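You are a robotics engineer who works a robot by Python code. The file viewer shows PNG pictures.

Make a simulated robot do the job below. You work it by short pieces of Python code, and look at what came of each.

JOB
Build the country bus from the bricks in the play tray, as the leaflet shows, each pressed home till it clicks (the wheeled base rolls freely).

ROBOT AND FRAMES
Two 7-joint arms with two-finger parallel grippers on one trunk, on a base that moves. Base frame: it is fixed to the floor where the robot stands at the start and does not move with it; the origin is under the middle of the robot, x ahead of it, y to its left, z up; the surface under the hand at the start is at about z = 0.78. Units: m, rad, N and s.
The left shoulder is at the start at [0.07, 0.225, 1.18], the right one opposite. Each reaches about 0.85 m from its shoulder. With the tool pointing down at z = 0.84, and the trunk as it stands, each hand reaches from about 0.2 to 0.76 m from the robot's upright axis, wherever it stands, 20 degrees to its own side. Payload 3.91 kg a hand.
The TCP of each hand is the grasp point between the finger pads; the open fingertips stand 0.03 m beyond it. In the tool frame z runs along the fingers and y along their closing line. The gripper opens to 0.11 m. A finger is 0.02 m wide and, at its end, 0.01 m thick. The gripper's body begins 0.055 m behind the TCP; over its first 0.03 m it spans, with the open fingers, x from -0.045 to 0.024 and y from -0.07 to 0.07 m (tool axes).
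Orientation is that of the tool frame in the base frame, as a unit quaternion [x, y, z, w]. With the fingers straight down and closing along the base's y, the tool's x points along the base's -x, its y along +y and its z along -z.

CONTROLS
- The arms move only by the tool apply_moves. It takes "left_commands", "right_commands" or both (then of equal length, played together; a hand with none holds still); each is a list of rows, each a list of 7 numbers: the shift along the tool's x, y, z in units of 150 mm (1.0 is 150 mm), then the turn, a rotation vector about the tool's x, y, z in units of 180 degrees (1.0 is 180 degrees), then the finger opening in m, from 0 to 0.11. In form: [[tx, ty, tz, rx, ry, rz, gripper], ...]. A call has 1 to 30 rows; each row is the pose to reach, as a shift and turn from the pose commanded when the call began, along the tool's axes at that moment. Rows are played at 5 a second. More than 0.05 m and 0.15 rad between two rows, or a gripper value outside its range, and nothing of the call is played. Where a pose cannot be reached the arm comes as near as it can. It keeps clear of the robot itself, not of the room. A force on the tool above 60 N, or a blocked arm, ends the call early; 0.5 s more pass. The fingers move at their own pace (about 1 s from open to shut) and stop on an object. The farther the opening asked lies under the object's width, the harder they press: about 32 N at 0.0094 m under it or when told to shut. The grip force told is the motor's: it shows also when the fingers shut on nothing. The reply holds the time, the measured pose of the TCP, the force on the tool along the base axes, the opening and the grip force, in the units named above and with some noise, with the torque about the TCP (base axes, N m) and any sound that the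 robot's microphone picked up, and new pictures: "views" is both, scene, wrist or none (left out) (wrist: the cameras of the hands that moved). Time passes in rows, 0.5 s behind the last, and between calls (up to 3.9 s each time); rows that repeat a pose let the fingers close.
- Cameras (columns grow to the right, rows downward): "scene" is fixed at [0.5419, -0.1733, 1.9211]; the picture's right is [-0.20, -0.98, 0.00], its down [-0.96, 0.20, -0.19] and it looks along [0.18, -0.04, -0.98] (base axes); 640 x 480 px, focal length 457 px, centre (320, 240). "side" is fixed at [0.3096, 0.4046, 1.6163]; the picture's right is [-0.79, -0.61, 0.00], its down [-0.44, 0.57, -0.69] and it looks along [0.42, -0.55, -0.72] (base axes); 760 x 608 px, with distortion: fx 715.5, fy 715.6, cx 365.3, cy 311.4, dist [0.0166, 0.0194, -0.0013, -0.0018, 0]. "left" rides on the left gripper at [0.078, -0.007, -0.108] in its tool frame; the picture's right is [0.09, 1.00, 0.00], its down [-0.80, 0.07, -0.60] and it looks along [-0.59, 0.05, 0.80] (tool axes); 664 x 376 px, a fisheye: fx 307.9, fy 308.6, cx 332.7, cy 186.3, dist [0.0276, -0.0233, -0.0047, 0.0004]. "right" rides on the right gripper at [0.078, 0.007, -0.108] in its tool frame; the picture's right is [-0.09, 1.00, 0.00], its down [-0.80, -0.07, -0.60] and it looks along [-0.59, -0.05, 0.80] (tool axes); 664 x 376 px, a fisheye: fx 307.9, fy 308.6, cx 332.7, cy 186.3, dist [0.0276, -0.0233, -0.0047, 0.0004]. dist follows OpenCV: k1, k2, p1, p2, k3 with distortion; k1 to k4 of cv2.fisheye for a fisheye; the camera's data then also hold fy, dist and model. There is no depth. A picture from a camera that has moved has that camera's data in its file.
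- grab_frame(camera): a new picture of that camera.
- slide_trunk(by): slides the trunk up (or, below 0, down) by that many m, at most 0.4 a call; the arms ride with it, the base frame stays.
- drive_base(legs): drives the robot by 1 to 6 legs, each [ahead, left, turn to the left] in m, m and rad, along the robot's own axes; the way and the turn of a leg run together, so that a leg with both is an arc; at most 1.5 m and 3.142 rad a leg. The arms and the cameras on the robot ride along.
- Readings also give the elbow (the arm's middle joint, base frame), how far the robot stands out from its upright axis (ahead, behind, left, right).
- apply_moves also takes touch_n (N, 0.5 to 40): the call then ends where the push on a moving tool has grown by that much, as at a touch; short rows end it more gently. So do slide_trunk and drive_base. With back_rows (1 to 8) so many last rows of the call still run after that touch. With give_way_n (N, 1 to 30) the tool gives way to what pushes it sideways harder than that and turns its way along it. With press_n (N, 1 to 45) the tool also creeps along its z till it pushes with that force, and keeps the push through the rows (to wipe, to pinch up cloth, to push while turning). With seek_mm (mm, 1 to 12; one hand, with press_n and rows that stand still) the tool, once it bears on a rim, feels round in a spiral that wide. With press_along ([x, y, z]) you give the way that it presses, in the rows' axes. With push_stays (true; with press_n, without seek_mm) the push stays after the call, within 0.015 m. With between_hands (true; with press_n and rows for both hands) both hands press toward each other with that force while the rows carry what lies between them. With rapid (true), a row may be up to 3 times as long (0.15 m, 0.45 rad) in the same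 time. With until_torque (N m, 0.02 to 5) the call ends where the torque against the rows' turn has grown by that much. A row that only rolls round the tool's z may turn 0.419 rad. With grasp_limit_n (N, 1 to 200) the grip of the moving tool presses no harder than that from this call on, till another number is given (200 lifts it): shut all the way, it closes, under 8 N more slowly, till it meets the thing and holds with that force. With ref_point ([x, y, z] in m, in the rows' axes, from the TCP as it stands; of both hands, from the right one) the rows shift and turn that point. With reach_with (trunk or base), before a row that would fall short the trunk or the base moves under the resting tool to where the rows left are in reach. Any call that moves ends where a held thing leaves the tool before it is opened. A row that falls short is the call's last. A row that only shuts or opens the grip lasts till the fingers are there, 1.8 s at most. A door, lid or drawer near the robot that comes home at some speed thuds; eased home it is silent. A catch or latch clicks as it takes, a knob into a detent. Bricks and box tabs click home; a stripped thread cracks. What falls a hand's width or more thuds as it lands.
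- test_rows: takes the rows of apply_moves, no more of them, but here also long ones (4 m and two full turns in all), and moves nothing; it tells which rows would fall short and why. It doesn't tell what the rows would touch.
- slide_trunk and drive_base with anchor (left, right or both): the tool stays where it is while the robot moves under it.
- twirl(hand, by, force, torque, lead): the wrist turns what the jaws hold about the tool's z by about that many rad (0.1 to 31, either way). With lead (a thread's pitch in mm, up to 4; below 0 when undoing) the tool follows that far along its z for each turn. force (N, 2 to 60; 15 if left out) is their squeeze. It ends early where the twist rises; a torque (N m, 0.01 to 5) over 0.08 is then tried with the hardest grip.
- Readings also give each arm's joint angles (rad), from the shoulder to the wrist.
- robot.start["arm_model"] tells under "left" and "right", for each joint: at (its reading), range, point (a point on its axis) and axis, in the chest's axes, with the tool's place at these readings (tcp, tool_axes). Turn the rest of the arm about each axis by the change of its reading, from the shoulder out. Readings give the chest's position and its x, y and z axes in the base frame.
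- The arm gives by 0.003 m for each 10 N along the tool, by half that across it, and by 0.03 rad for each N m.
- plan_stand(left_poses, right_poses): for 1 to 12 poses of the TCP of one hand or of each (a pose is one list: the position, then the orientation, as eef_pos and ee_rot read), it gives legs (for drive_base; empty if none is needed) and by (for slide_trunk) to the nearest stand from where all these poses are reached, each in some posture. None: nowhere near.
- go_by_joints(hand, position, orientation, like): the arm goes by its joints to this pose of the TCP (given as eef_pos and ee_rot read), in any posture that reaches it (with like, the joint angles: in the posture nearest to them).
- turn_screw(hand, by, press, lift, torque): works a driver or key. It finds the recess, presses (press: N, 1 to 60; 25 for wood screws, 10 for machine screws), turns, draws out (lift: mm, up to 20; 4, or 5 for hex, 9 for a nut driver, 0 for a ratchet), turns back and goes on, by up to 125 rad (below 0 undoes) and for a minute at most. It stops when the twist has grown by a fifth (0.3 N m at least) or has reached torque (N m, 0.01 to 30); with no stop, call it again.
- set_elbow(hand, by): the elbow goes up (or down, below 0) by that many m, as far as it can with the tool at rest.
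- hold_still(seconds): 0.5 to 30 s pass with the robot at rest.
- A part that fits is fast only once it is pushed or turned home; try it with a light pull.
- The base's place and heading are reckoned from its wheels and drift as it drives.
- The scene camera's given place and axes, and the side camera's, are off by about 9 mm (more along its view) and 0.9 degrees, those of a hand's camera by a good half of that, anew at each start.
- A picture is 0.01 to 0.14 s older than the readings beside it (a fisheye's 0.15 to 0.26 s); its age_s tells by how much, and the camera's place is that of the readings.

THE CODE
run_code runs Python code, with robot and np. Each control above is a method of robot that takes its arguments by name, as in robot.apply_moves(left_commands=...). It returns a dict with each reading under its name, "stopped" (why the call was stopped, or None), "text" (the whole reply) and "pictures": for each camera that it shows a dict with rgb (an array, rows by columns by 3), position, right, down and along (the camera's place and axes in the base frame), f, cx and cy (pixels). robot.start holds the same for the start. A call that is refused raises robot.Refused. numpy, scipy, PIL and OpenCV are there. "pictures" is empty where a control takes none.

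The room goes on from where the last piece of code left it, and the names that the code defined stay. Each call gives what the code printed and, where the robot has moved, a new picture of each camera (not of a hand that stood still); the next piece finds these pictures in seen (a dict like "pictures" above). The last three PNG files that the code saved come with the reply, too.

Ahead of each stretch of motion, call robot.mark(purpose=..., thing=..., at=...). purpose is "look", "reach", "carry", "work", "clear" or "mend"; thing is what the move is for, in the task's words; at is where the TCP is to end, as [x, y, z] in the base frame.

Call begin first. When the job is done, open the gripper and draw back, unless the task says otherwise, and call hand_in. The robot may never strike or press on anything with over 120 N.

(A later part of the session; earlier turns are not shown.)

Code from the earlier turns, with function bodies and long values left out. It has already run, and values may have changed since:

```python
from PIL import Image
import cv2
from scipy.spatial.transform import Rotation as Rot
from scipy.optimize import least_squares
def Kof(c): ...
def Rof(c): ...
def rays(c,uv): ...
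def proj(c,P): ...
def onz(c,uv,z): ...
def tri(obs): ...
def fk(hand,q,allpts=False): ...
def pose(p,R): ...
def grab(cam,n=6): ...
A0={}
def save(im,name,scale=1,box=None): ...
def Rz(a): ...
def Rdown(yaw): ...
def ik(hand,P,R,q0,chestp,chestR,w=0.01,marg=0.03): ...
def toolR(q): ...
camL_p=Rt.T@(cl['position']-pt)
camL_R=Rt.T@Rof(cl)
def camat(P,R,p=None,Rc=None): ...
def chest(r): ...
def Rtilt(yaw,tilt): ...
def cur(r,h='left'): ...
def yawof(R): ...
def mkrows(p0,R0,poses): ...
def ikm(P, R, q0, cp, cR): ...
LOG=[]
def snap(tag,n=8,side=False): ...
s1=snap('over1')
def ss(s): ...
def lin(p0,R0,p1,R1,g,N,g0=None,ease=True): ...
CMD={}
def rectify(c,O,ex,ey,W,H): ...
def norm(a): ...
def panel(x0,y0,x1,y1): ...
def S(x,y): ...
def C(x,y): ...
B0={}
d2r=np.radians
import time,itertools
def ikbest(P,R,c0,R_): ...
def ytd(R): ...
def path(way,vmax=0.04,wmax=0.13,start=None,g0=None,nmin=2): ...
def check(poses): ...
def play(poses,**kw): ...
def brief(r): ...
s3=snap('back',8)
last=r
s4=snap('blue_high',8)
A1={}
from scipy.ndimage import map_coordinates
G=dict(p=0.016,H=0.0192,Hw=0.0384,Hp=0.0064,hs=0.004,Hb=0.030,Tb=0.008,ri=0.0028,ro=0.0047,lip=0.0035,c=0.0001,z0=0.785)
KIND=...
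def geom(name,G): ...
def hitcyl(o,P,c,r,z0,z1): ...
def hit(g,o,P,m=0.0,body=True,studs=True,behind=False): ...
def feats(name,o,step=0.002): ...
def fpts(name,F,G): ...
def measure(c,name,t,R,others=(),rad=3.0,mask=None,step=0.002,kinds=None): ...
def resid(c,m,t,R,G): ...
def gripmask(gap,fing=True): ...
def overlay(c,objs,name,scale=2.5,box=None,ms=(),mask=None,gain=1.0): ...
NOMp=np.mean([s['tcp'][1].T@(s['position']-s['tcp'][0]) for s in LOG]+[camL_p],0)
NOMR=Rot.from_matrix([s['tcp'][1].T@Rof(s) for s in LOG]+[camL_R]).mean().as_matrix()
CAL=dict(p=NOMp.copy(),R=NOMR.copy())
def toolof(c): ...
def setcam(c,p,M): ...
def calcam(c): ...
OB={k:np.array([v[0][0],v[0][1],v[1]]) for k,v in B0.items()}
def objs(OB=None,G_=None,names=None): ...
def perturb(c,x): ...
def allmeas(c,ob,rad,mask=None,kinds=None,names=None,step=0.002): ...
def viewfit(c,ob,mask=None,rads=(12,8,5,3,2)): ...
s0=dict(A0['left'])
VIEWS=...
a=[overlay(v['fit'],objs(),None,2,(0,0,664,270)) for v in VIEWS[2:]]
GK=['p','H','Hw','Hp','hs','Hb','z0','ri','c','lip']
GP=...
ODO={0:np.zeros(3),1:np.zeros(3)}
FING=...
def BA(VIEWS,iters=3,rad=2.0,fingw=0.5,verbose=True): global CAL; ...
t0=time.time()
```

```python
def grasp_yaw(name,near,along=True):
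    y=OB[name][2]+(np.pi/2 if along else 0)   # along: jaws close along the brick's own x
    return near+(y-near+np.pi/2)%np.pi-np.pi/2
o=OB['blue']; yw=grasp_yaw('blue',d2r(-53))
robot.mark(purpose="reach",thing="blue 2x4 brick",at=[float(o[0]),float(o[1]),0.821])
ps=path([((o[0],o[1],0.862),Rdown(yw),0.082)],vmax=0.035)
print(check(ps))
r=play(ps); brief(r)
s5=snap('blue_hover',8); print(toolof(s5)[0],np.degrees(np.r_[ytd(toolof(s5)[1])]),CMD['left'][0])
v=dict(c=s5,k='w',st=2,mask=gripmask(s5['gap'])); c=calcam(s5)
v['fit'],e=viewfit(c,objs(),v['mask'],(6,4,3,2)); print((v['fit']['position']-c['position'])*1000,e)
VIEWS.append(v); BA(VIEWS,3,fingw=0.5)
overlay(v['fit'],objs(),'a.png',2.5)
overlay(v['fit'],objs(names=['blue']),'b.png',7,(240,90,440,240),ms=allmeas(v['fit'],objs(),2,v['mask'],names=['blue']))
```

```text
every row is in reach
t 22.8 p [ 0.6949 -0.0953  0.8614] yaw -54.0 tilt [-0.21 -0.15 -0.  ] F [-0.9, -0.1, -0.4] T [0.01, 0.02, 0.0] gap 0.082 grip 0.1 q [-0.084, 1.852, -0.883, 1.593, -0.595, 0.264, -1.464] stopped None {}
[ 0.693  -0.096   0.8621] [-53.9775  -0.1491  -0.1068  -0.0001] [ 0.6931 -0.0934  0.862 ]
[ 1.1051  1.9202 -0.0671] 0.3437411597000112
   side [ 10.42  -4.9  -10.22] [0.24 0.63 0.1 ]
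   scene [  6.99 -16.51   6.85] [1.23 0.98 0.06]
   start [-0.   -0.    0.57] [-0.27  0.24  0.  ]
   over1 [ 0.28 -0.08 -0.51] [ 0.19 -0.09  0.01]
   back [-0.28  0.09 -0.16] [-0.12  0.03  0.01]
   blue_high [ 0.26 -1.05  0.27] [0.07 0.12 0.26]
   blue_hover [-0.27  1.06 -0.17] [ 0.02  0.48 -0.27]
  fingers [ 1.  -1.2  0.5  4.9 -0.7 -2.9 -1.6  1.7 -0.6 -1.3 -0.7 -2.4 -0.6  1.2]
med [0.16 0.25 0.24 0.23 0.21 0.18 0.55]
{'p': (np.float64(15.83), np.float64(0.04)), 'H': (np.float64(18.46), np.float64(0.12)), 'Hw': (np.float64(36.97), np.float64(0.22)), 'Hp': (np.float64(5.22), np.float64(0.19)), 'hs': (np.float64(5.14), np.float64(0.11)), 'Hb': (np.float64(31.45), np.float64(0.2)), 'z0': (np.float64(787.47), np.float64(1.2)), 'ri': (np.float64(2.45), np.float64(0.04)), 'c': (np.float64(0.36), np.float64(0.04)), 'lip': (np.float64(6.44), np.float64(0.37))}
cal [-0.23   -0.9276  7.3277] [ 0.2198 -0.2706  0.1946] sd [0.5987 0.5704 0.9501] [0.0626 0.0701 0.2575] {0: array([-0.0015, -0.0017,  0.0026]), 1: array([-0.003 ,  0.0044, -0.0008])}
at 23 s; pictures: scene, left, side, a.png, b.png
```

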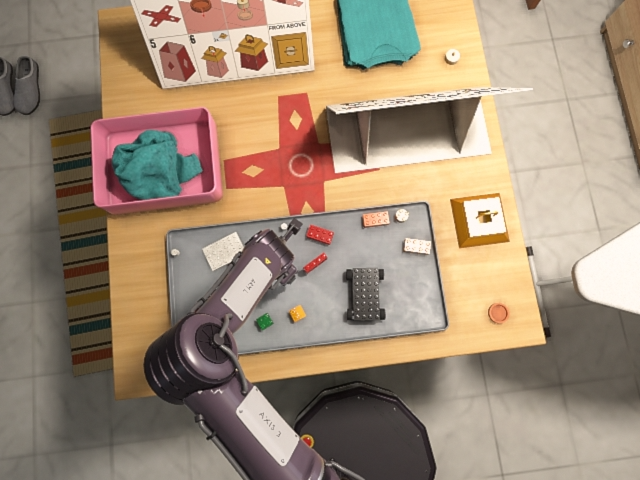

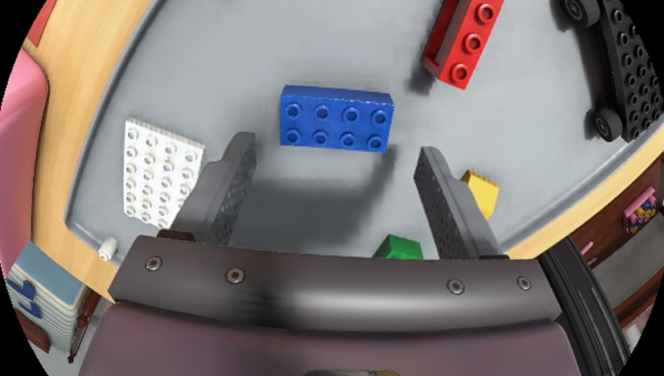

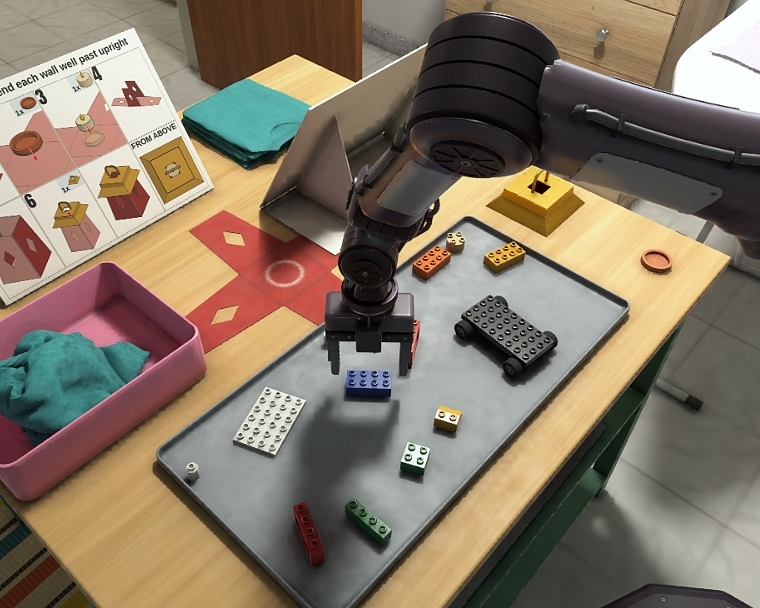

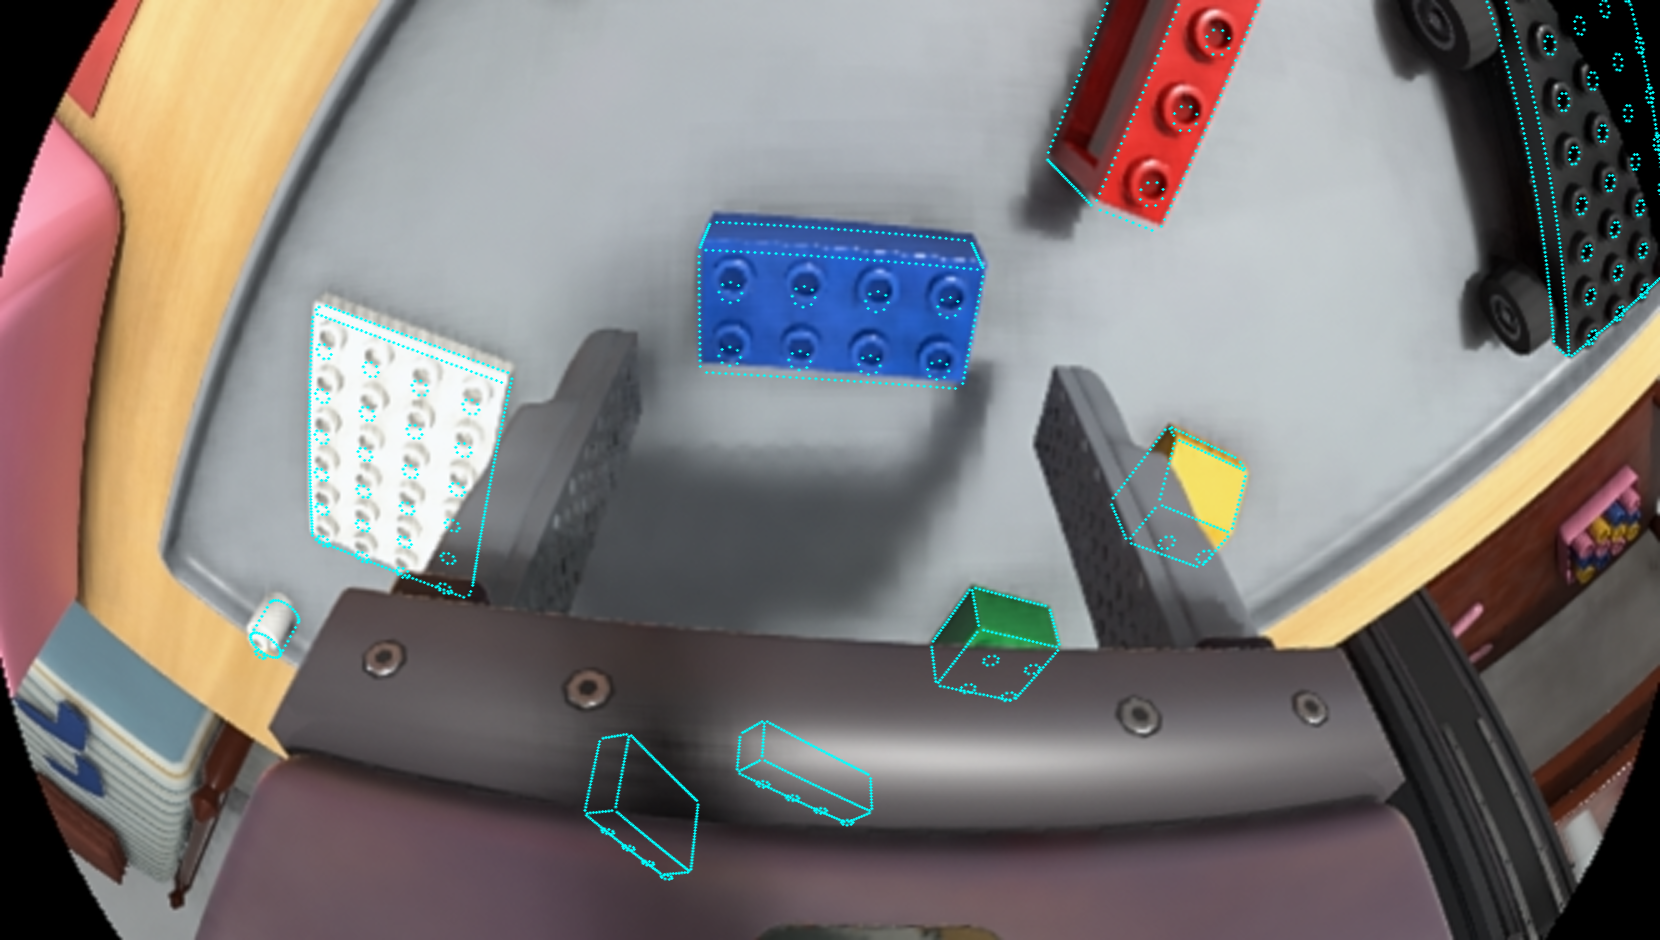

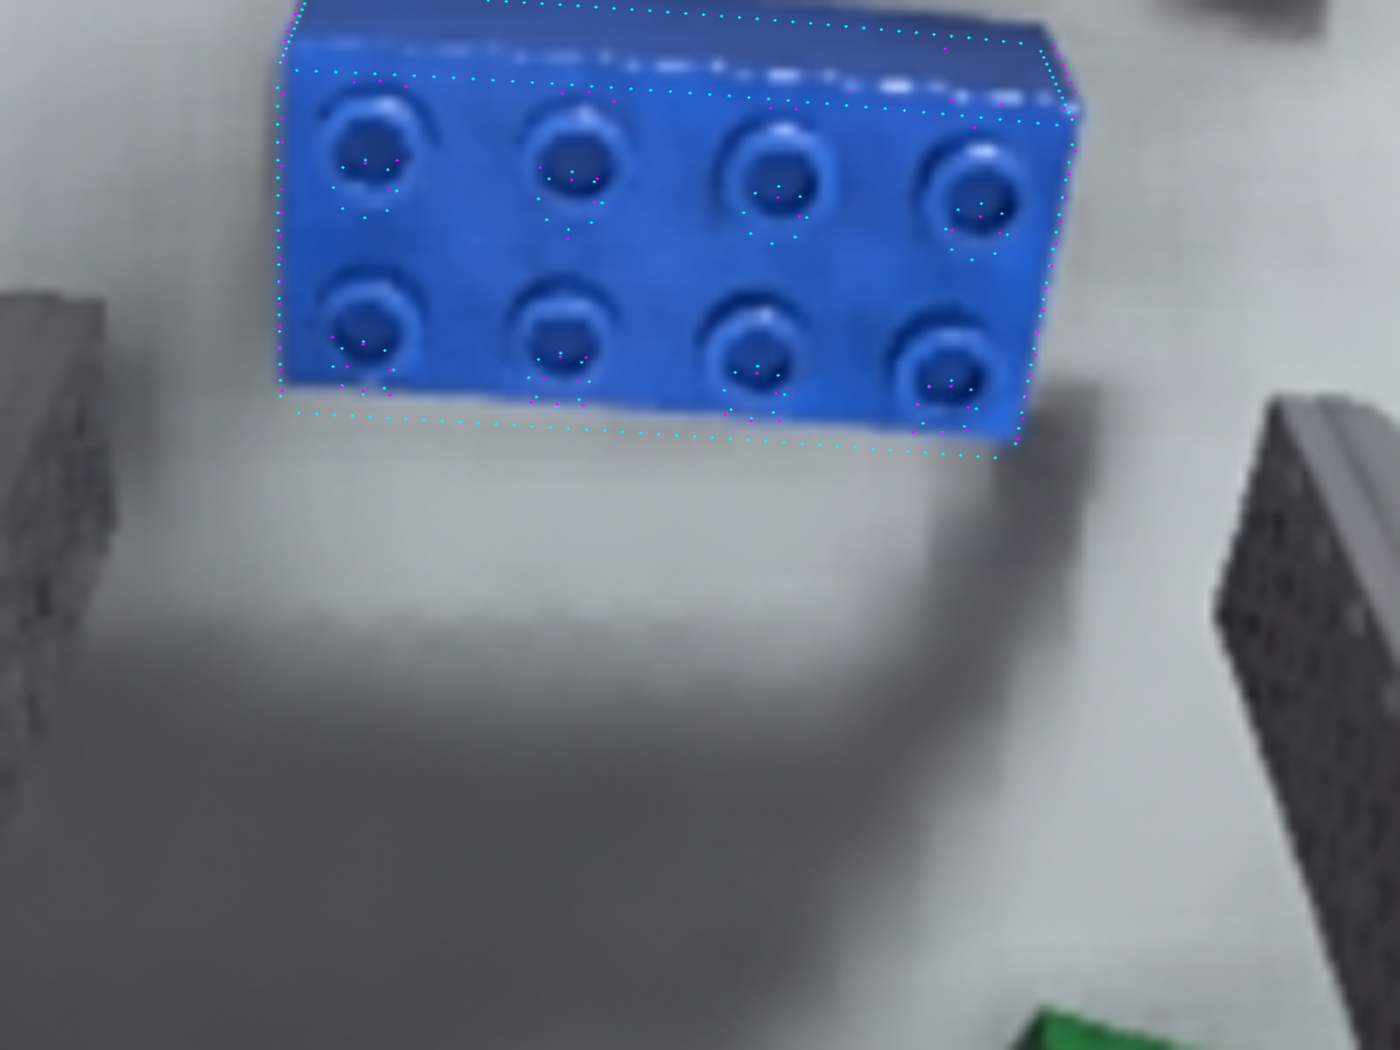

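```python
print(toolof(last['pictures']['left'])[0],toolof(s5)[0],toolof(seen['left'])[0],toolof(grab('left',1)[0])[0])
for i in range(3):
    r=robot.hold_still(seconds=0.5); last=r; c,_=grab('left',1); P,R=toolof(c)
    print(r['time'],r['left_eef_pos'],r['left_ee_rot'],P,np.degrees(np.r_[ytd(R)]),r['robot x, y, heading'],r['chest position'],r['left_joint angles'])
s5b=snap('blue_hover',8)
d=cv2.phaseCorrelate(s5['rgb'][60:170,260:410].mean(2).astype(np.float64),s5b['rgb'][60:170,260:410].mean(2).astype(np.float64)); print(d)
```

```text
[ 0.693  -0.096   0.8621] [ 0.693  -0.096   0.8621] [ 0.693  -0.096   0.8621] [ 0.693  -0.096   0.8621]
23.3 [0.6948, -0.0953, 0.8613] [0.891, -0.454, -0.002, 0.002] [ 0.6929 -0.096   0.8619] [-53.9814  -0.1576  -0.1194  -0.0002] [0.0382, -0.2053, -1.013] [0.0428, -0.2061, 1.2818] [-0.084, 1.852, -0.885, 1.593, -0.595, 0.264, -1.464]
23.8 [0.6947, -0.0953, 0.8613] [0.891, -0.454, -0.002, 0.002] [ 0.6928 -0.0961  0.8619] [-53.9813  -0.162   -0.1219  -0.0002] [0.0382, -0.2053, -1.013] [0.0428, -0.2061, 1.2818] [-0.084, 1.852, -0.883, 1.593, -0.595, 0.262, -1.464]
24.3 [0.6948, -0.0953, 0.8613] [0.891, -0.454, -0.002, 0.002] [ 0.6929 -0.0961  0.8619] [-53.9795  -0.1605  -0.1192  -0.0002] [0.0382, -0.2053, -1.013] [0.0428, -0.2061, 1.2818] [-0.084, 1.852, -0.883, 1.593, -0.595, 0.262, -1.464]
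((1.230084907523647, -0.24812011050906335), 0.8978417491315057)
at 24 s; pictures: scene, side
```

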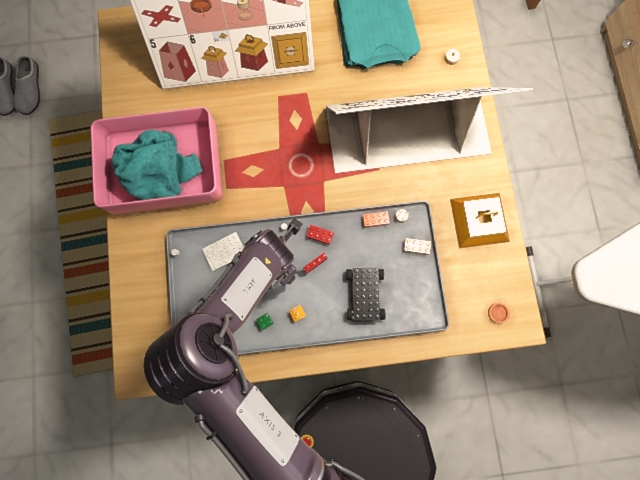

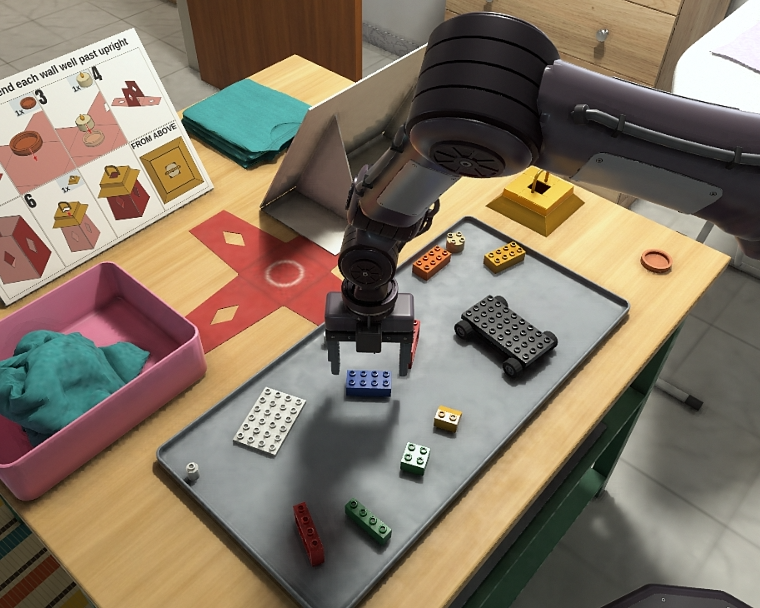

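```python
import inspect
VIEWS.pop()
for v in VIEWS: v['sp'],v['sr']=(0.0005,0.002) if v['c'].get('tag')=='start' else (0.0015,0.005)
def gripmask(gap,fing=True):
    M=np.zeros((376,664),np.uint8)
    cv2.fillPoly(M,[np.array([(95,376),(95,262),(118,222),(180,228),(240,245),(330,254),(480,256),(545,252),(575,320),(600,376)],np.int32)],1)
    if fing:
        c=camat(np.zeros(3),np.eye(3),CAL['p'],CAL['R'])
        for s in(-1,1):
            for zs,th in(((0.030,0.0),0.012),((0.004,-0.06),0.022)):
                pts=[(x,s*(gap/2+y),z) for x in(-0.0105,0.0105) for y in(-0.0005,th) for z in np.linspace(*zs,5)]
                cv2.fillConvexPoly(M,cv2.convexHull(proj(c,pts).round().astype(np.int32)),1)
    yy,xx=np.mgrid[:376,:664]; M[np.hypot(xx-332,yy-188)>315]=1
    return cv2.dilate(M,np.ones((5,5),np.uint8))>0
def BA(VIEWS,iters=3,rad=2.0,fingw=0.5,verbose=True):
    global CAL
    names=list(OB); nv=len(VIEWS); io={n:6*nv+3*i for i,n in enumerate(names)}; ig=6*nv+3*len(names); ic=ig+len(GK); iod=ic+6; NP=iod+6
    for it in range(iters):
        Hm=np.zeros((NP,NP));b=np.zeros(NP);stats=[]
        for vi,v in enumerate(VIEWS):
            c=v['fit']; ob=objs(names=v.get('names')); rr=[]
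            for m in allmeas(c,ob,rad,v['mask']):
                n=m['name']
                def f(x):
                    G2=dict(G)
                    for k,dx in zip(GK,x[9:]): G2[k]+=dx
                    o=OB[n]+x[6:9]; return resid(perturb(c,x[:6]),m,np.array([o[0],o[1],G2['z0']]),Rz(o[2]),G2)
                x0=np.zeros(9+len(GK)); r0=f(x0); J=np.stack([(f(x0+1e-6*e)-r0)/1e-6 for e in np.eye(len(x0))],1)
                w=m['w']**2/(1+(r0/0.5)**2)/0.6**2*(0.3 if v['k']=='scene' else 1)
                idx=np.r_[6*vi:6*vi+6,io[n]:io[n]+3,ig:ig+len(GK)]
                Hm[np.ix_(idx,idx)]+=J.T@(J*w[:,None]); b[idx]+=J.T@(w*r0); rr.append(r0)
            stats.append(np.median(np.abs(np.concatenate(rr))))
        def pri(x,show=False):
            out=[]; cp_=CAL['p']+x[ic:ic+3]; cR_=Rot.from_rotvec(x[ic+3:ic+6]).as_matrix()@CAL['R']
            for vi,v in enumerate(VIEWS):
                c=perturb(v['fit'],x[6*vi:6*vi+6])
                if v['k']=='w':
                    P,R=v['T']; P,R=P+R@cp_,R@cR_; sp,sr=v.get('sp',0.0006),v.get('sr',0.002)
                    if v['st']<2:
                        o=ODO[v['st']]+x[iod+3*v['st']:iod+3*v['st']+3]; P=Rz(o[2])@P+[o[0],o[1],0]; R=Rz(o[2])@R
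                else: P,R,sp,sr=v['c']['position'],Rof(v['c']),0.015,0.02
                e=np.r_[c['position']-P,Rot.from_matrix(Rof(c)@R.T).as_rotvec()]
                if show: print('  ',v['c'].get('tag',v['k']),(e[:3]*1000).round(2),np.degrees(e[3:]).round(2))
                out+=[e[:3]/sp,e[3:]/sr]
            out+=[(cp_-NOMp)/0.005,Rot.from_matrix(cR_@NOMR.T).as_rotvec()/0.008]
            out+=[[(G[k]+x[ig+i]-GP[k][0])/GP[k][1] for i,k in enumerate(GK)],(np.r_[ODO[0],ODO[1]]+x[iod:])/np.array([.02,.02,.02,.01,.01,.01])]
            out+=[x[6*nv:ig]/0.05]
            cc=camat(np.zeros(3),np.eye(3),cp_,cR_)
            e=np.array([proj(cc,[xx*FW,s*g/2,0.03])[0]-((np.array(uv)+.5)/2.5-.5) for g,(xx,s),uv in FING])
            if show: print('  fingers',e.round(1).ravel())
            out+=[e.ravel()*fingw]
            return np.concatenate(out)
        x0=np.zeros(NP); r0=pri(x0); J=np.stack([(pri(x0+1e-6*e)-r0)/1e-6 for e in np.eye(NP)],1)
        Hm+=J.T@J; b+=J.T@r0; x=-np.linalg.solve(Hm,b)
        if it==iters-1 and verbose: pri(x,True)
        for vi,v in enumerate(VIEWS): v['fit']=perturb(v['fit'],x[6*vi:6*vi+6])
        for n in names: OB[n]=OB[n]+x[io[n]:io[n]+3]
        for i,k in enumerate(GK): G[k]+=x[ig+i]
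        CAL=dict(p=CAL['p']+x[ic:ic+3],R=Rot.from_rotvec(x[ic+3:ic+6]).as_matrix()@CAL['R'])
        ODO[0]=ODO[0]+x[iod:iod+3];ODO[1]=ODO[1]+x[iod+3:]
    sdv=np.sqrt(np.diag(np.linalg.inv(Hm)))
    if verbose:
        print('med',np.round(stats,2)); print({k:(float(round(G[k]*1000,2)),float(round(sdv[ig+i]*1000,2))) for i,k in enumerate(GK)})
        print('cal',(CAL['p']-NOMp)*1000,np.degrees(Rot.from_matrix(CAL['R']@NOMR.T).as_rotvec()),'sd',sdv[ic:ic+3]*1000,np.degrees(sdv[ic+3:ic+6]),ODO)
FW=0.86
for v in VIEWS:
    if v['k']=='w': v['T']=toolof(v['c']); v['mask']=gripmask(v['c']['gap'])
BA(VIEWS,3,verbose=False)
v=dict(c=s5b,k='w',st=2,mask=gripmask(s5b['gap']),T=toolof(s5b)); c=calcam(s5b)
v['fit'],e=viewfit(c,objs(names=['blue','win1','plate','slope','g22']),v['mask'],(10,8,6,4,3,2)); print((v['fit']['position']-c['position'])*1000,np.degrees(Rot.from_matrix(Rof(v['fit'])@Rof(c).T).as_rotvec()),e)
VIEWS.append(v); BA(VIEWS,4,fingw=0.5)
overlay(v['fit'],objs(),'a.png',2.5,mask=v['mask'])
overlay(v['fit'],objs(names=['blue']),'b.png',8,(240,70,440,190),ms=allmeas(v['fit'],objs(),2,v['mask'],names=['blue']))
```

```text
[-2.7535  5.6747 -0.0695] [-0.0403  0.3314  0.0086] 0.1740286090416668
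   side [  8.97  -6.06 -11.41] [0.21 0.56 0.13]
   scene [ 10.25 -17.86   8.3 ] [1.16 1.14 0.1 ]
   start [-0.  -0.   0.4] [-0.16  0.15 -0.  ]
   over1 [ 0.87 -0.08 -2.08] [ 0.17  0.13 -0.06]
   back [-0.87  0.15 -0.55] [-0.14  0.09  0.01]
   blue_high [ 2.2  -4.66 -1.06] [0.19 0.47 0.09]
   blue_hover [-0.38  0.77  0.02] [-0.    0.15 -0.01]
  fingers [ 1.   0.1 -0.   1.7 -0.7 -0.7 -0.5 -0.4 -0.6 -0.1 -0.7 -0.1  0.7 -0.8]
med [0.16 0.25 0.25 0.23 0.2  0.17 0.21]
{'p': (15.87, 0.05), 'H': (18.52, 0.12), 'Hw': (37.41, 0.22), 'Hp': (5.33, 0.15), 'hs': (5.03, 0.1), 'Hb': (31.36, 0.21), 'z0': (785.49, 1.42), 'ri': (2.48, 0.04), 'c': (0.36, 0.03), 'lip': (6.62, 0.33)}
cal [-1.3789 -0.871   7.5911] [ 0.3874 -0.0785 -0.0333] sd [0.6845 0.6091 1.0326] [0.0787 0.0896 0.2759] {0: array([-0.0024, -0.002 , -0.0014]), 1: array([ 0.    ,  0.003 , -0.0035])}
at 24 s; pictures: a.png, b.png
```

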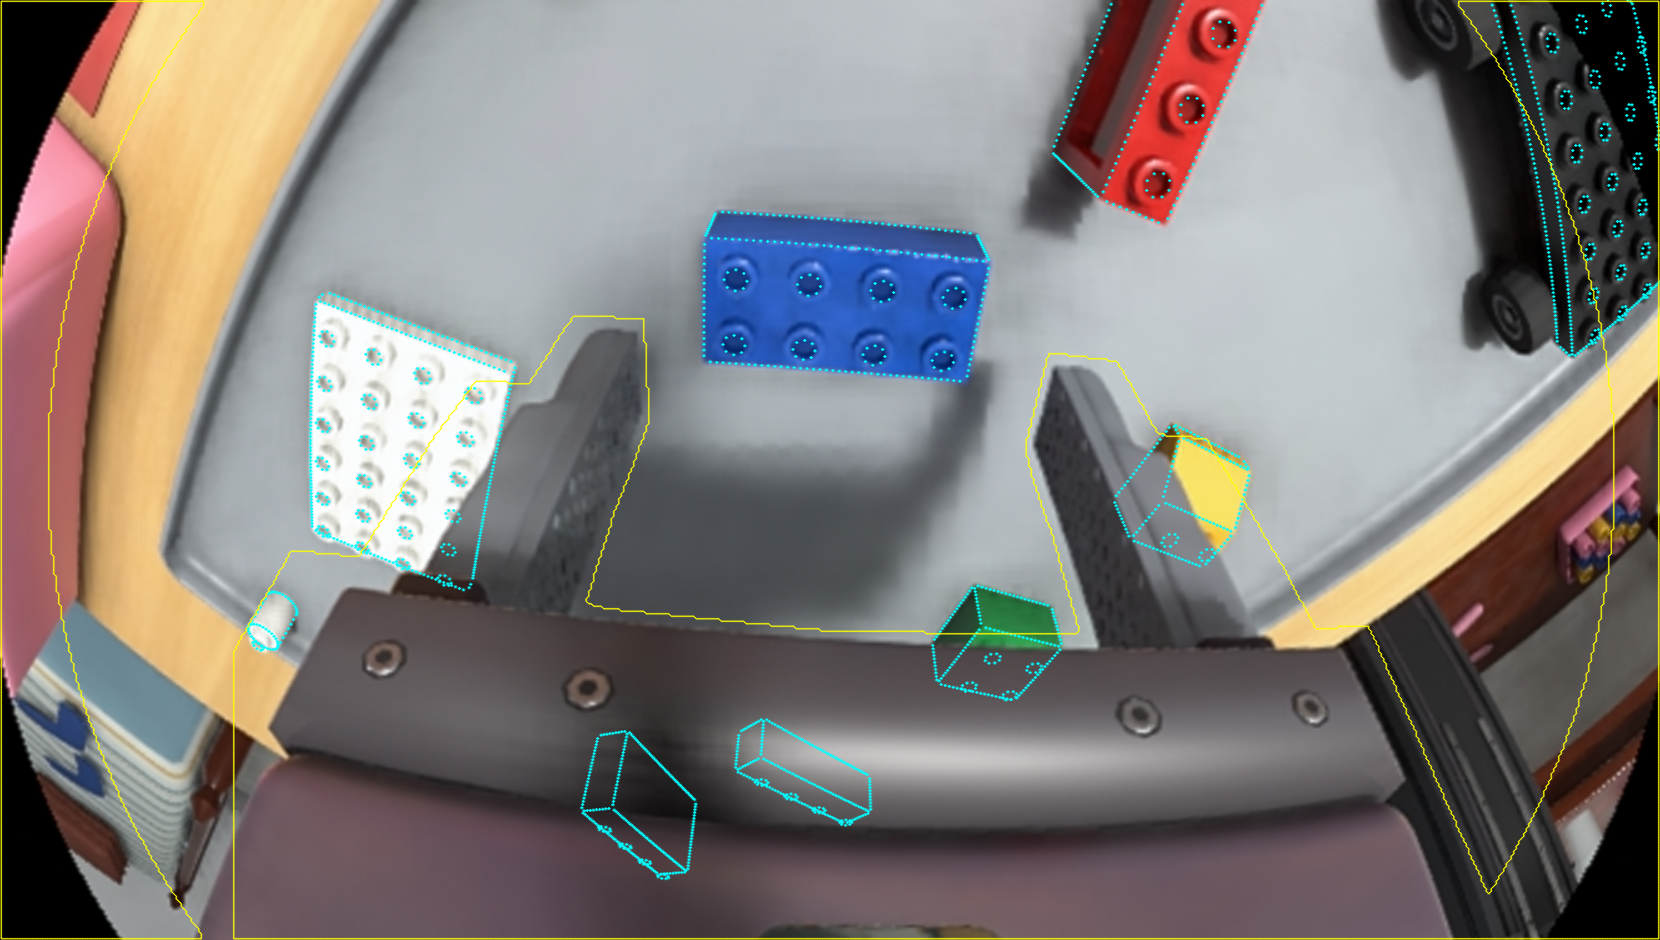

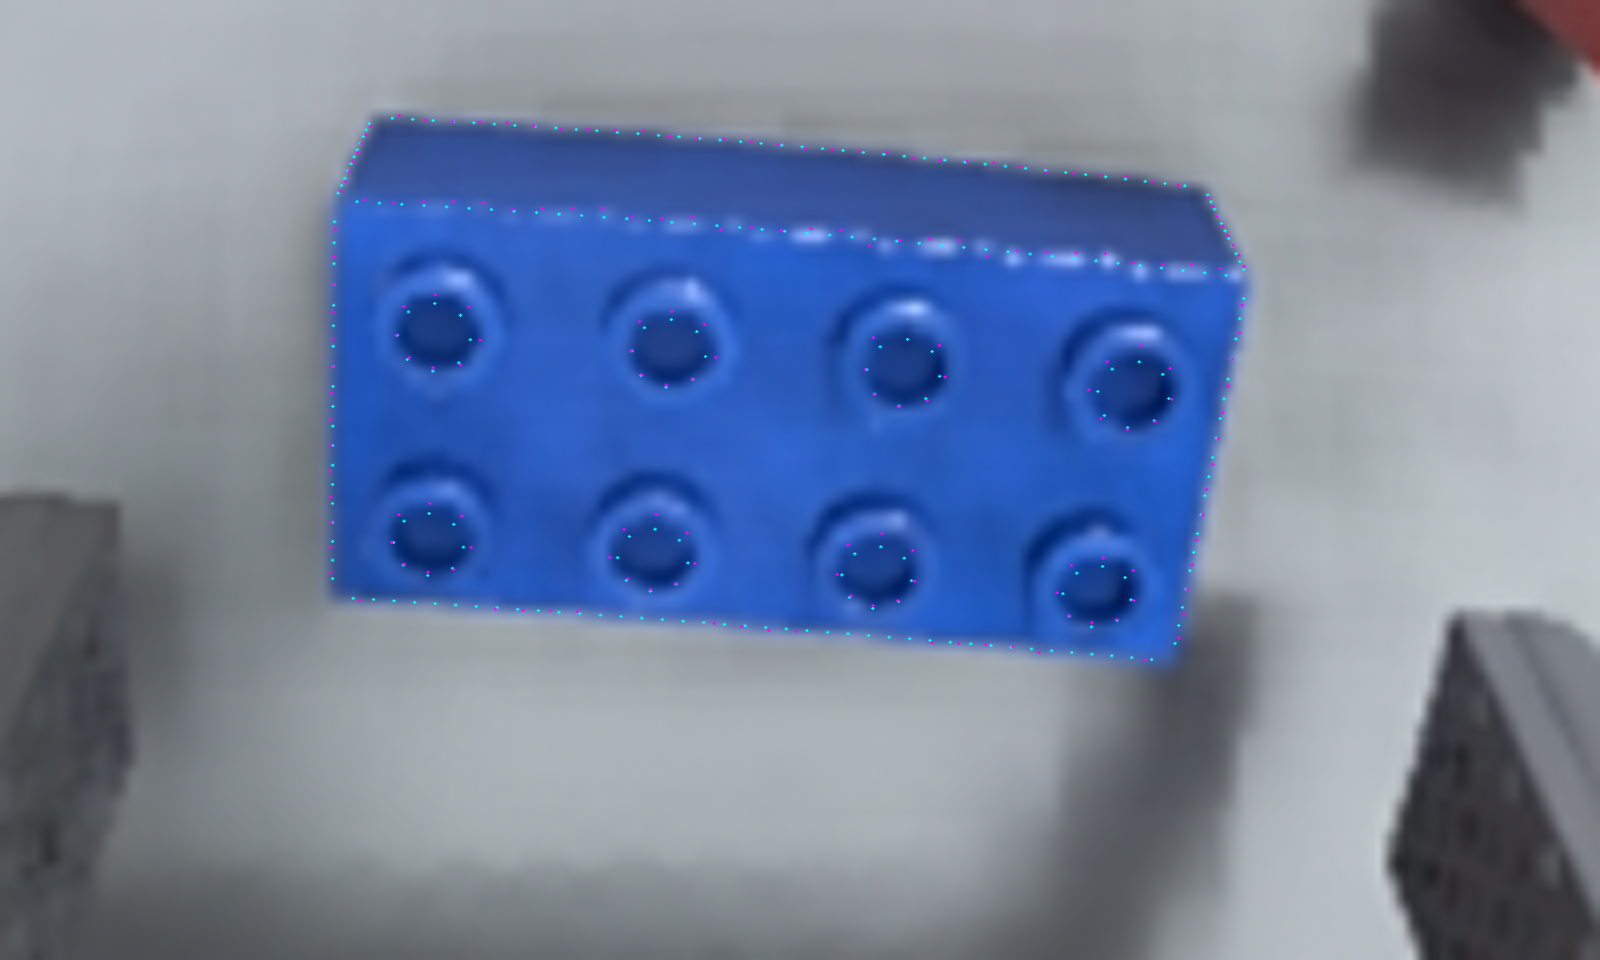

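```python
def vtool(fit): R=Rof(fit)@CAL['R'].T; return fit['position']-R@CAL['p'],R
VIEWS[5]['sp']=0.006; VIEWS[5]['sr']=0.01
BA(VIEWS,2,verbose=False)
Pv,Rv=vtool(VIEWS[-1]['fit']); print(Pv,np.degrees(np.r_[ytd(Rv)]),OB['blue'],G['z0'])
CMD['left']=(Pv,toolof(s5b)[1])
o=OB['blue']; yw=grasp_yaw('blue',d2r(-53)); Pg=np.array([o[0],o[1],G['z0']+0.034])
ps=path([((o[0],o[1],0.845),Rdown(yw),0.078),(Pg,Rdown(yw),0.076)],vmax=0.018)
ps+=[(Pg,Rdown(yw),0.076),(Pg,Rdown(yw),0.050)]
r=play(ps); brief(r); print(r['text'])
def settle(tag,n=8,t=0.5):
    global last
    last=robot.hold_still(seconds=t); return snap(tag,n)
s6=settle('blue_grip'); brief(last); print(toolof(s6)[0])
save(s6['rgb'],'a.png',2.5)
```

```text
[ 0.6925 -0.096   0.862 ] [-53.978   -0.3004  -0.2107  -0.0006] [ 0.6946 -0.0982 -2.5101] 0.7854053775903548
t 26.1 p [ 0.6971 -0.0963  0.8201] yaw -53.49 tilt [-0.15 -0.05 -0.  ] F [0.0, 0.2, 0.1] T [0.0, 0.0, -0.02] gap 0.063 grip 31.6 q [-0.122, 1.698, -0.812, 1.473, -0.642, 0.204, -1.538] stopped None {}
time: 26.1
left_eef_pos: [0.6971, -0.0963, 0.8201]
left_ee_rot: [0.893, -0.45, -0.001, 0.001]
left_ft_force: [0.0, 0.2, 0.1]
left_mean force: [0.16, -0.08, -0.21]
left_torque: [0.0, 0.0, -0.02]
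left_finger_gap: 0.063
left_gripper_force: 31.6
left_joint angles: [-0.122, 1.698, -0.812, 1.473, -0.642, 0.204, -1.538]
left_elbow: [0.5348, 0.0011, 1.3026]
right_eef_pos: [-0.0273, -0.7105, 1.1892]
right_ee_rot: [0.484, 0.875, -0.001, 0.0]
right_ft_force: [0.0, -0.5, 1.2]
right_mean force: [0.09, -0.07, 0.04]
right_torque: [0.0, 0.05, -0.01]
right_finger_gap: 0.11
right_gripper_force: 0.0
right_joint angles: [-0.199, 2.224, 0.466, 2.056, -1.412, 0.653, 2.334]
right_elbow: [-0.2808, -0.5535, 1.4632]
left joints allow a turn about the tool's z of: [2.094, -4.538]
trunk travel left (down, up): [-0.775, 0.165]
robot x, y, heading: [0.0382, -0.2053, -1.013]
stands out: [0.446, 0.265, 0.671, 0.538]
chest position: [0.0428, -0.2061, 1.2818]
chest axes: [[0.5311, -0.8473, -0.0025], [0.8473, 0.5311, -0.001], [0.0022, -0.0015, 1.0]]
t 26.6 p [ 0.6971 -0.0963  0.8201] yaw -53.49 tilt [-0.15 -0.05 -0.  ] F [-0.4, 0.1, -0.5] T [-0.02, -0.04, 0.04] gap 0.0629 grip 31.8 q [-0.122, 1.698, -0.812, 1.473, -0.642, 0.206, -1.538] stopped None {}
[ 0.6976 -0.096   0.8193]
at 27 s; pictures: scene, left, side, a.png
```

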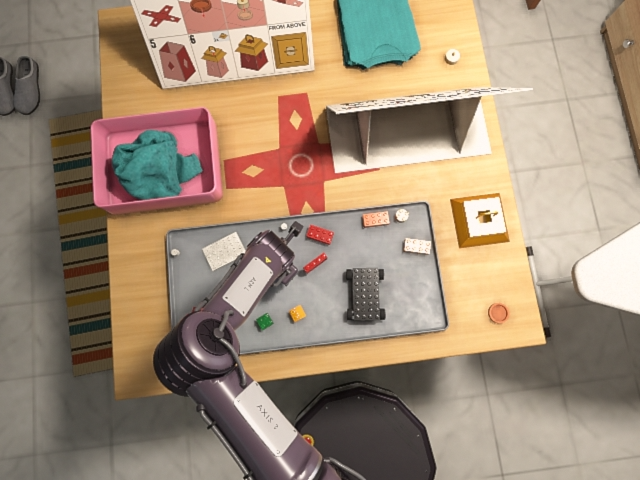

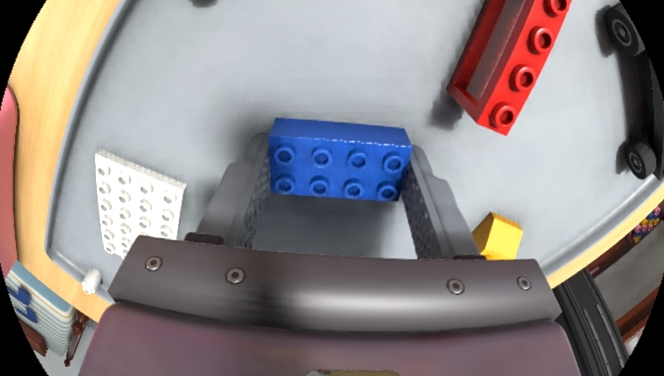

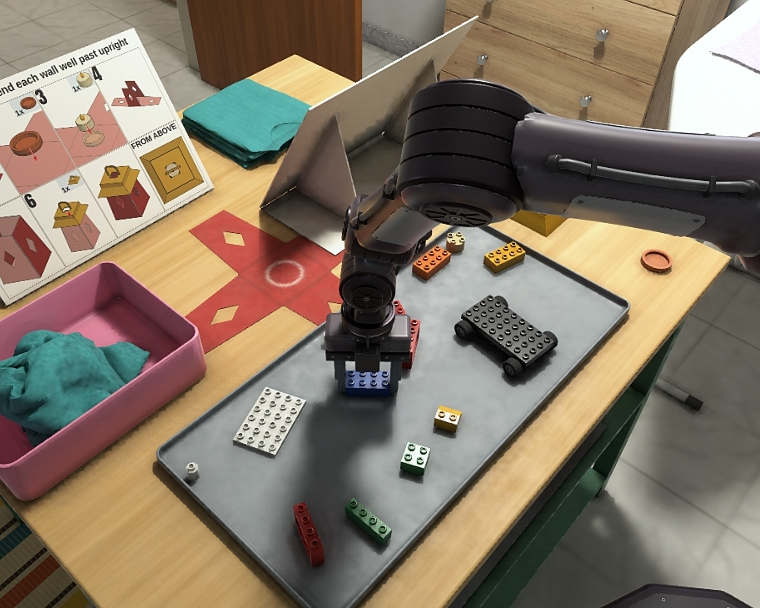

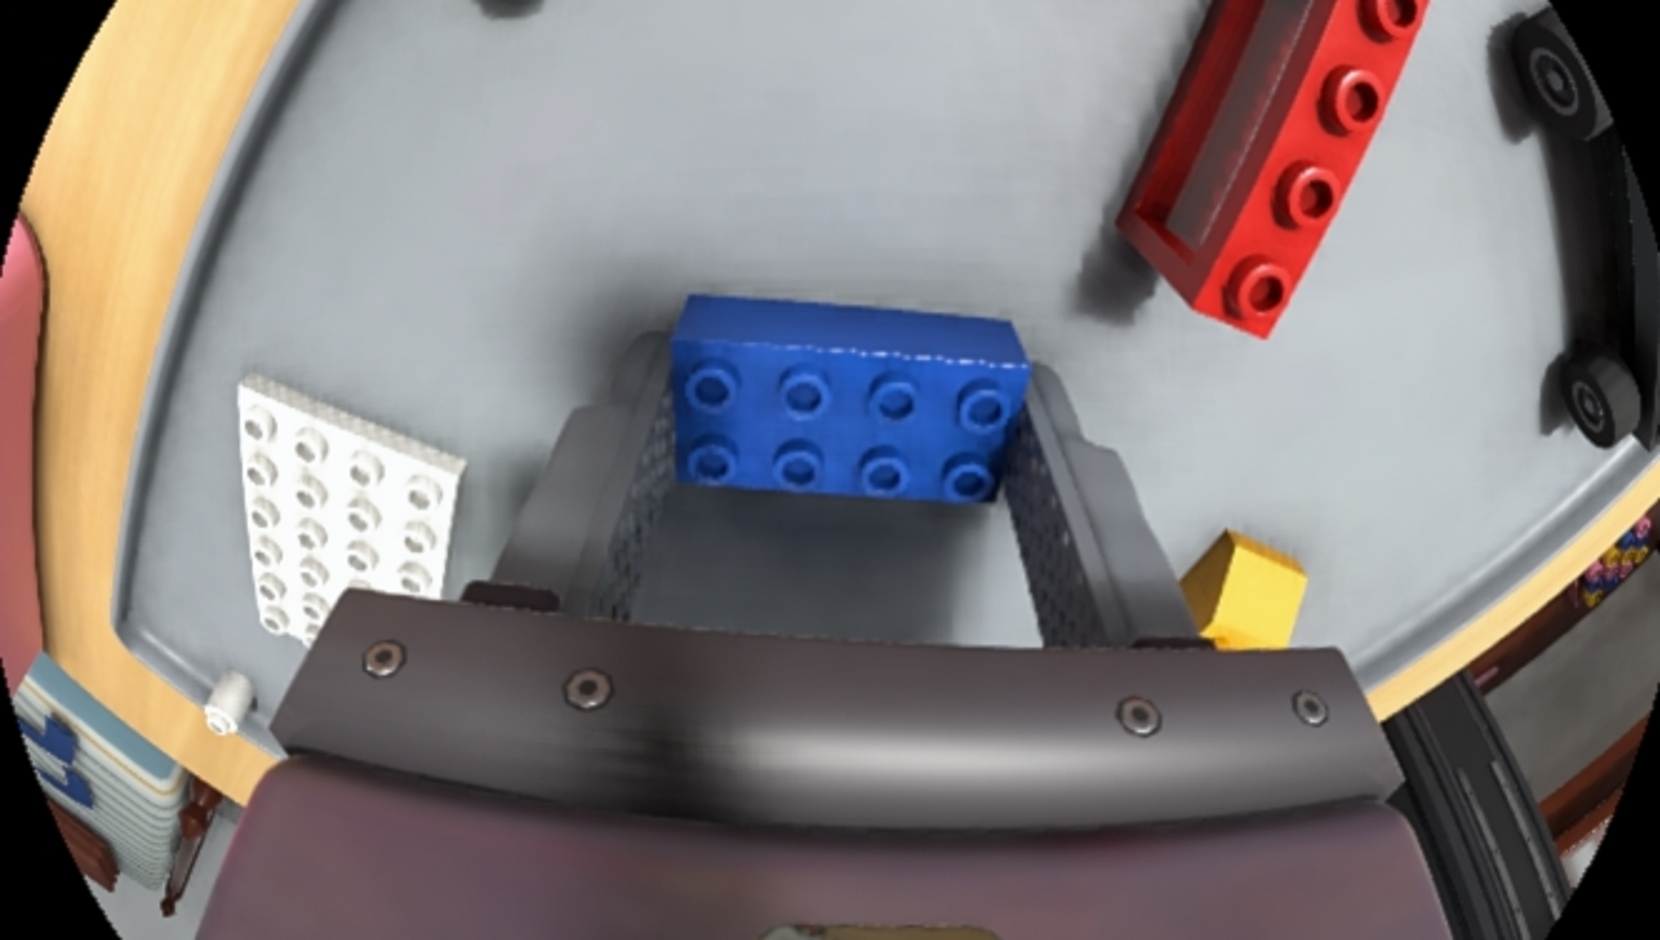

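```python
def objfit(c,name,t,R,others=(),mask=None,rads=(6,4,3,2,2),sp=(0.003,0.003,0.003),sr=(0.01,0.01,0.05),kinds=None,step=0.0015):
    """refine an object's pose in a fixed camera; priors along the object's own axes"""
    t0,R0=t.copy(),R.copy(); x=np.zeros(6); sg=np.r_[sp,sr]
    ap=lambda x:(t0+R0@x[:3],R0@Rot.from_rotvec(x[3:]).as_matrix())
    for rad in rads:
        m=measure(c,name,*ap(x),others,rad,mask,step,kinds if kinds is not None else ((0,2,4) if rad>4 else None))
        if m is None or len(m['w'])<6: print('few edges',name); continue
        def f(x):
            e=resid(c,m,*ap(x),G); fs=max(0.5,rad/3); e=np.sign(e)*fs*np.sqrt(np.log1p((e/fs)**2))
            return np.r_[e*m['w']/0.6,x/sg]
        s=least_squares(f,x,x_scale=sg); x=s.x
    cov=np.linalg.inv(s.jac.T@s.jac)
    return (*ap(x),m,np.median(np.abs(resid(c,m,*ap(x),G))),np.sqrt(np.diag(cov)))
TOOLCAM=lambda s:{**camat(np.zeros(3),np.eye(3),CAL['p'],CAL['R']),'rgb':s['rgb']}
def showT(t,R):
    # brick pose in the tool frame, told against an upright brick
    Rb=np.diag([1,-1,-1.])@R; e=Rot.from_matrix(Rb).as_euler('ZYX',degrees=True); return f"t(mm) {(t*1000).round(2)} yaw {e[0]:.2f} tilt {e[1]:.2f} {e[2]:.2f}"
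c=TOOLCAM(s6)
Rh=np.diag([1,-1,-1.])@Rz(np.pi/2)
t,R,m,e,sdv=objfit(c,'blue',np.array([0,0,0.034]),Rh,mask=gripmask(0.063,False),sr=(0.03,0.03,0.05)); print(showT(t,R),e,sdv*1000)
overlay(c,[('blue',t,R)],'a.png',8,(240,100,440,220),ms=[m])
HELD=('blue',t,R)
names=[k for k in OB if k!='blue']
v=dict(c=s6,k='w',st=2,mask=gripmask(0.063),T=toolof(s6),names=names); 
v['fit'],e=viewfit(calcam(s6),objs(names=['win1','plate','slope']),v['mask'],(8,6,4,3,2))
VIEWS.append(v)
for src in ['cam','read']:
    for vv in VIEWS:
        if vv['k']=='w': vv['T']=toolof(vv['c']) if src=='cam' or 'tcp' not in vv['c'] else vv['c']['tcp']
    print(src); BA(VIEWS,3); print(vtool(VIEWS[-1]['fit'])[0]-vtool(VIEWS[-2]['fit'])[0])
overlay(v['fit'],objs(),'b.png',2.5,mask=v['mask'])
```

```text
t(mm) [ 0.04 -0.06 34.  ] yaw 90.04 tilt -0.52 0.75 0.2629092909477241 [0.0945 0.1009 0.1626 5.5162 7.3256 3.9835]
cam
   side [  9.73  -6.15 -11.4 ] [0.21 0.55 0.17]
   scene [ 12.01 -18.18   8.63] [1.17 1.16 0.14]
   start [-0.   -0.    0.43] [-0.16  0.15 -0.  ]
   over1 [ 0.96 -0.07 -2.29] [ 0.19  0.15 -0.07]
   back [-0.92  0.14 -0.8 ] [-0.13  0.09  0.01]
   blue_high [ 3.65 -5.04 -1.51] [0.26 0.5  0.08]
   blue_hover [ 0.76  0.72 -0.2 ] [-0.02  0.09 -0.02]
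   blue_grip [-0.84 -0.64  0.1 ] [0.02 0.11 0.03]
  fingers [ 1.   0.1 -0.1  1.7 -0.7 -0.7 -0.5 -0.4 -0.6 -0.2 -0.7 -0.1  0.7 -0.8]
med [0.17 0.25 0.27 0.23 0.2  0.17 0.2  0.18]
{'p': (15.88, 0.04), 'H': (18.58, 0.11), 'Hw': (37.72, 0.16), 'Hp': (5.43, 0.12), 'hs': (4.89, 0.09), 'Hb': (31.43, 0.19), 'z0': (785.06, 1.25), 'ri': (2.5, 0.04), 'c': (0.36, 0.03), 'lip': (6.54, 0.26)}
cal [-1.4452 -0.9622  7.5561] [ 0.3747 -0.054  -0.0768] sd [0.6788 0.601  1.0313] [0.0693 0.0815 0.2755] {0: array([-0.0013, -0.0022, -0.0015]), 1: array([ 0.0017,  0.0028, -0.0036])}
[ 0.003  -0.0012 -0.0423]
read
   side [ 11.1   -6.89 -12.3 ] [0.21 0.56 0.18]
   scene [ 13.42 -17.98   7.34] [1.17 1.18 0.16]
   start [ 0.   -0.    0.29] [-0.12  0.17 -0.  ]
   over1 [ 1.44  0.12 -1.91] [-0.04  0.22 -0.07]
   back [-1.4  -0.03 -0.57] [-0.01  0.15  0.01]
   blue_high [ 4.34 -5.01 -2.35] [0.22 0.45 0.  ]
   blue_hover [-0.27  0.16  0.53] [0.04 0.08 0.05]
   blue_grip [ 0.18 -0.08 -0.52] [-0.    0.04 -0.04]
  fingers [ 1.   0.1 -0.   1.7 -0.8 -0.6 -0.6 -0.3 -0.6 -0.1 -0.8 -0.   0.6 -0.7]
med [0.17 0.25 0.27 0.23 0.2  0.17 0.18 0.19]
{'p': (15.85, 0.04), 'H': (18.56, 0.11), 'Hw': (37.62, 0.16), 'Hp': (5.4, 0.12), 'hs': (4.88, 0.09), 'Hb': (31.4, 0.19), 'z0': (785.57, 1.25), 'ri': (2.5, 0.04), 'c': (0.36, 0.03), 'lip': (6.53, 0.26)}
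cal [-1.3799 -0.7775  7.4429] [ 0.4303 -0.0438 -0.0568] sd [0.6799 0.6013 1.0333] [0.0692 0.0814 0.2756] {0: array([ 0.0004, -0.0027, -0.001 ]), 1: array([ 0.0022,  0.004 , -0.0033])}
[ 0.0029 -0.0012 -0.0423]
at 27 s; pictures: a.png, b.png
```

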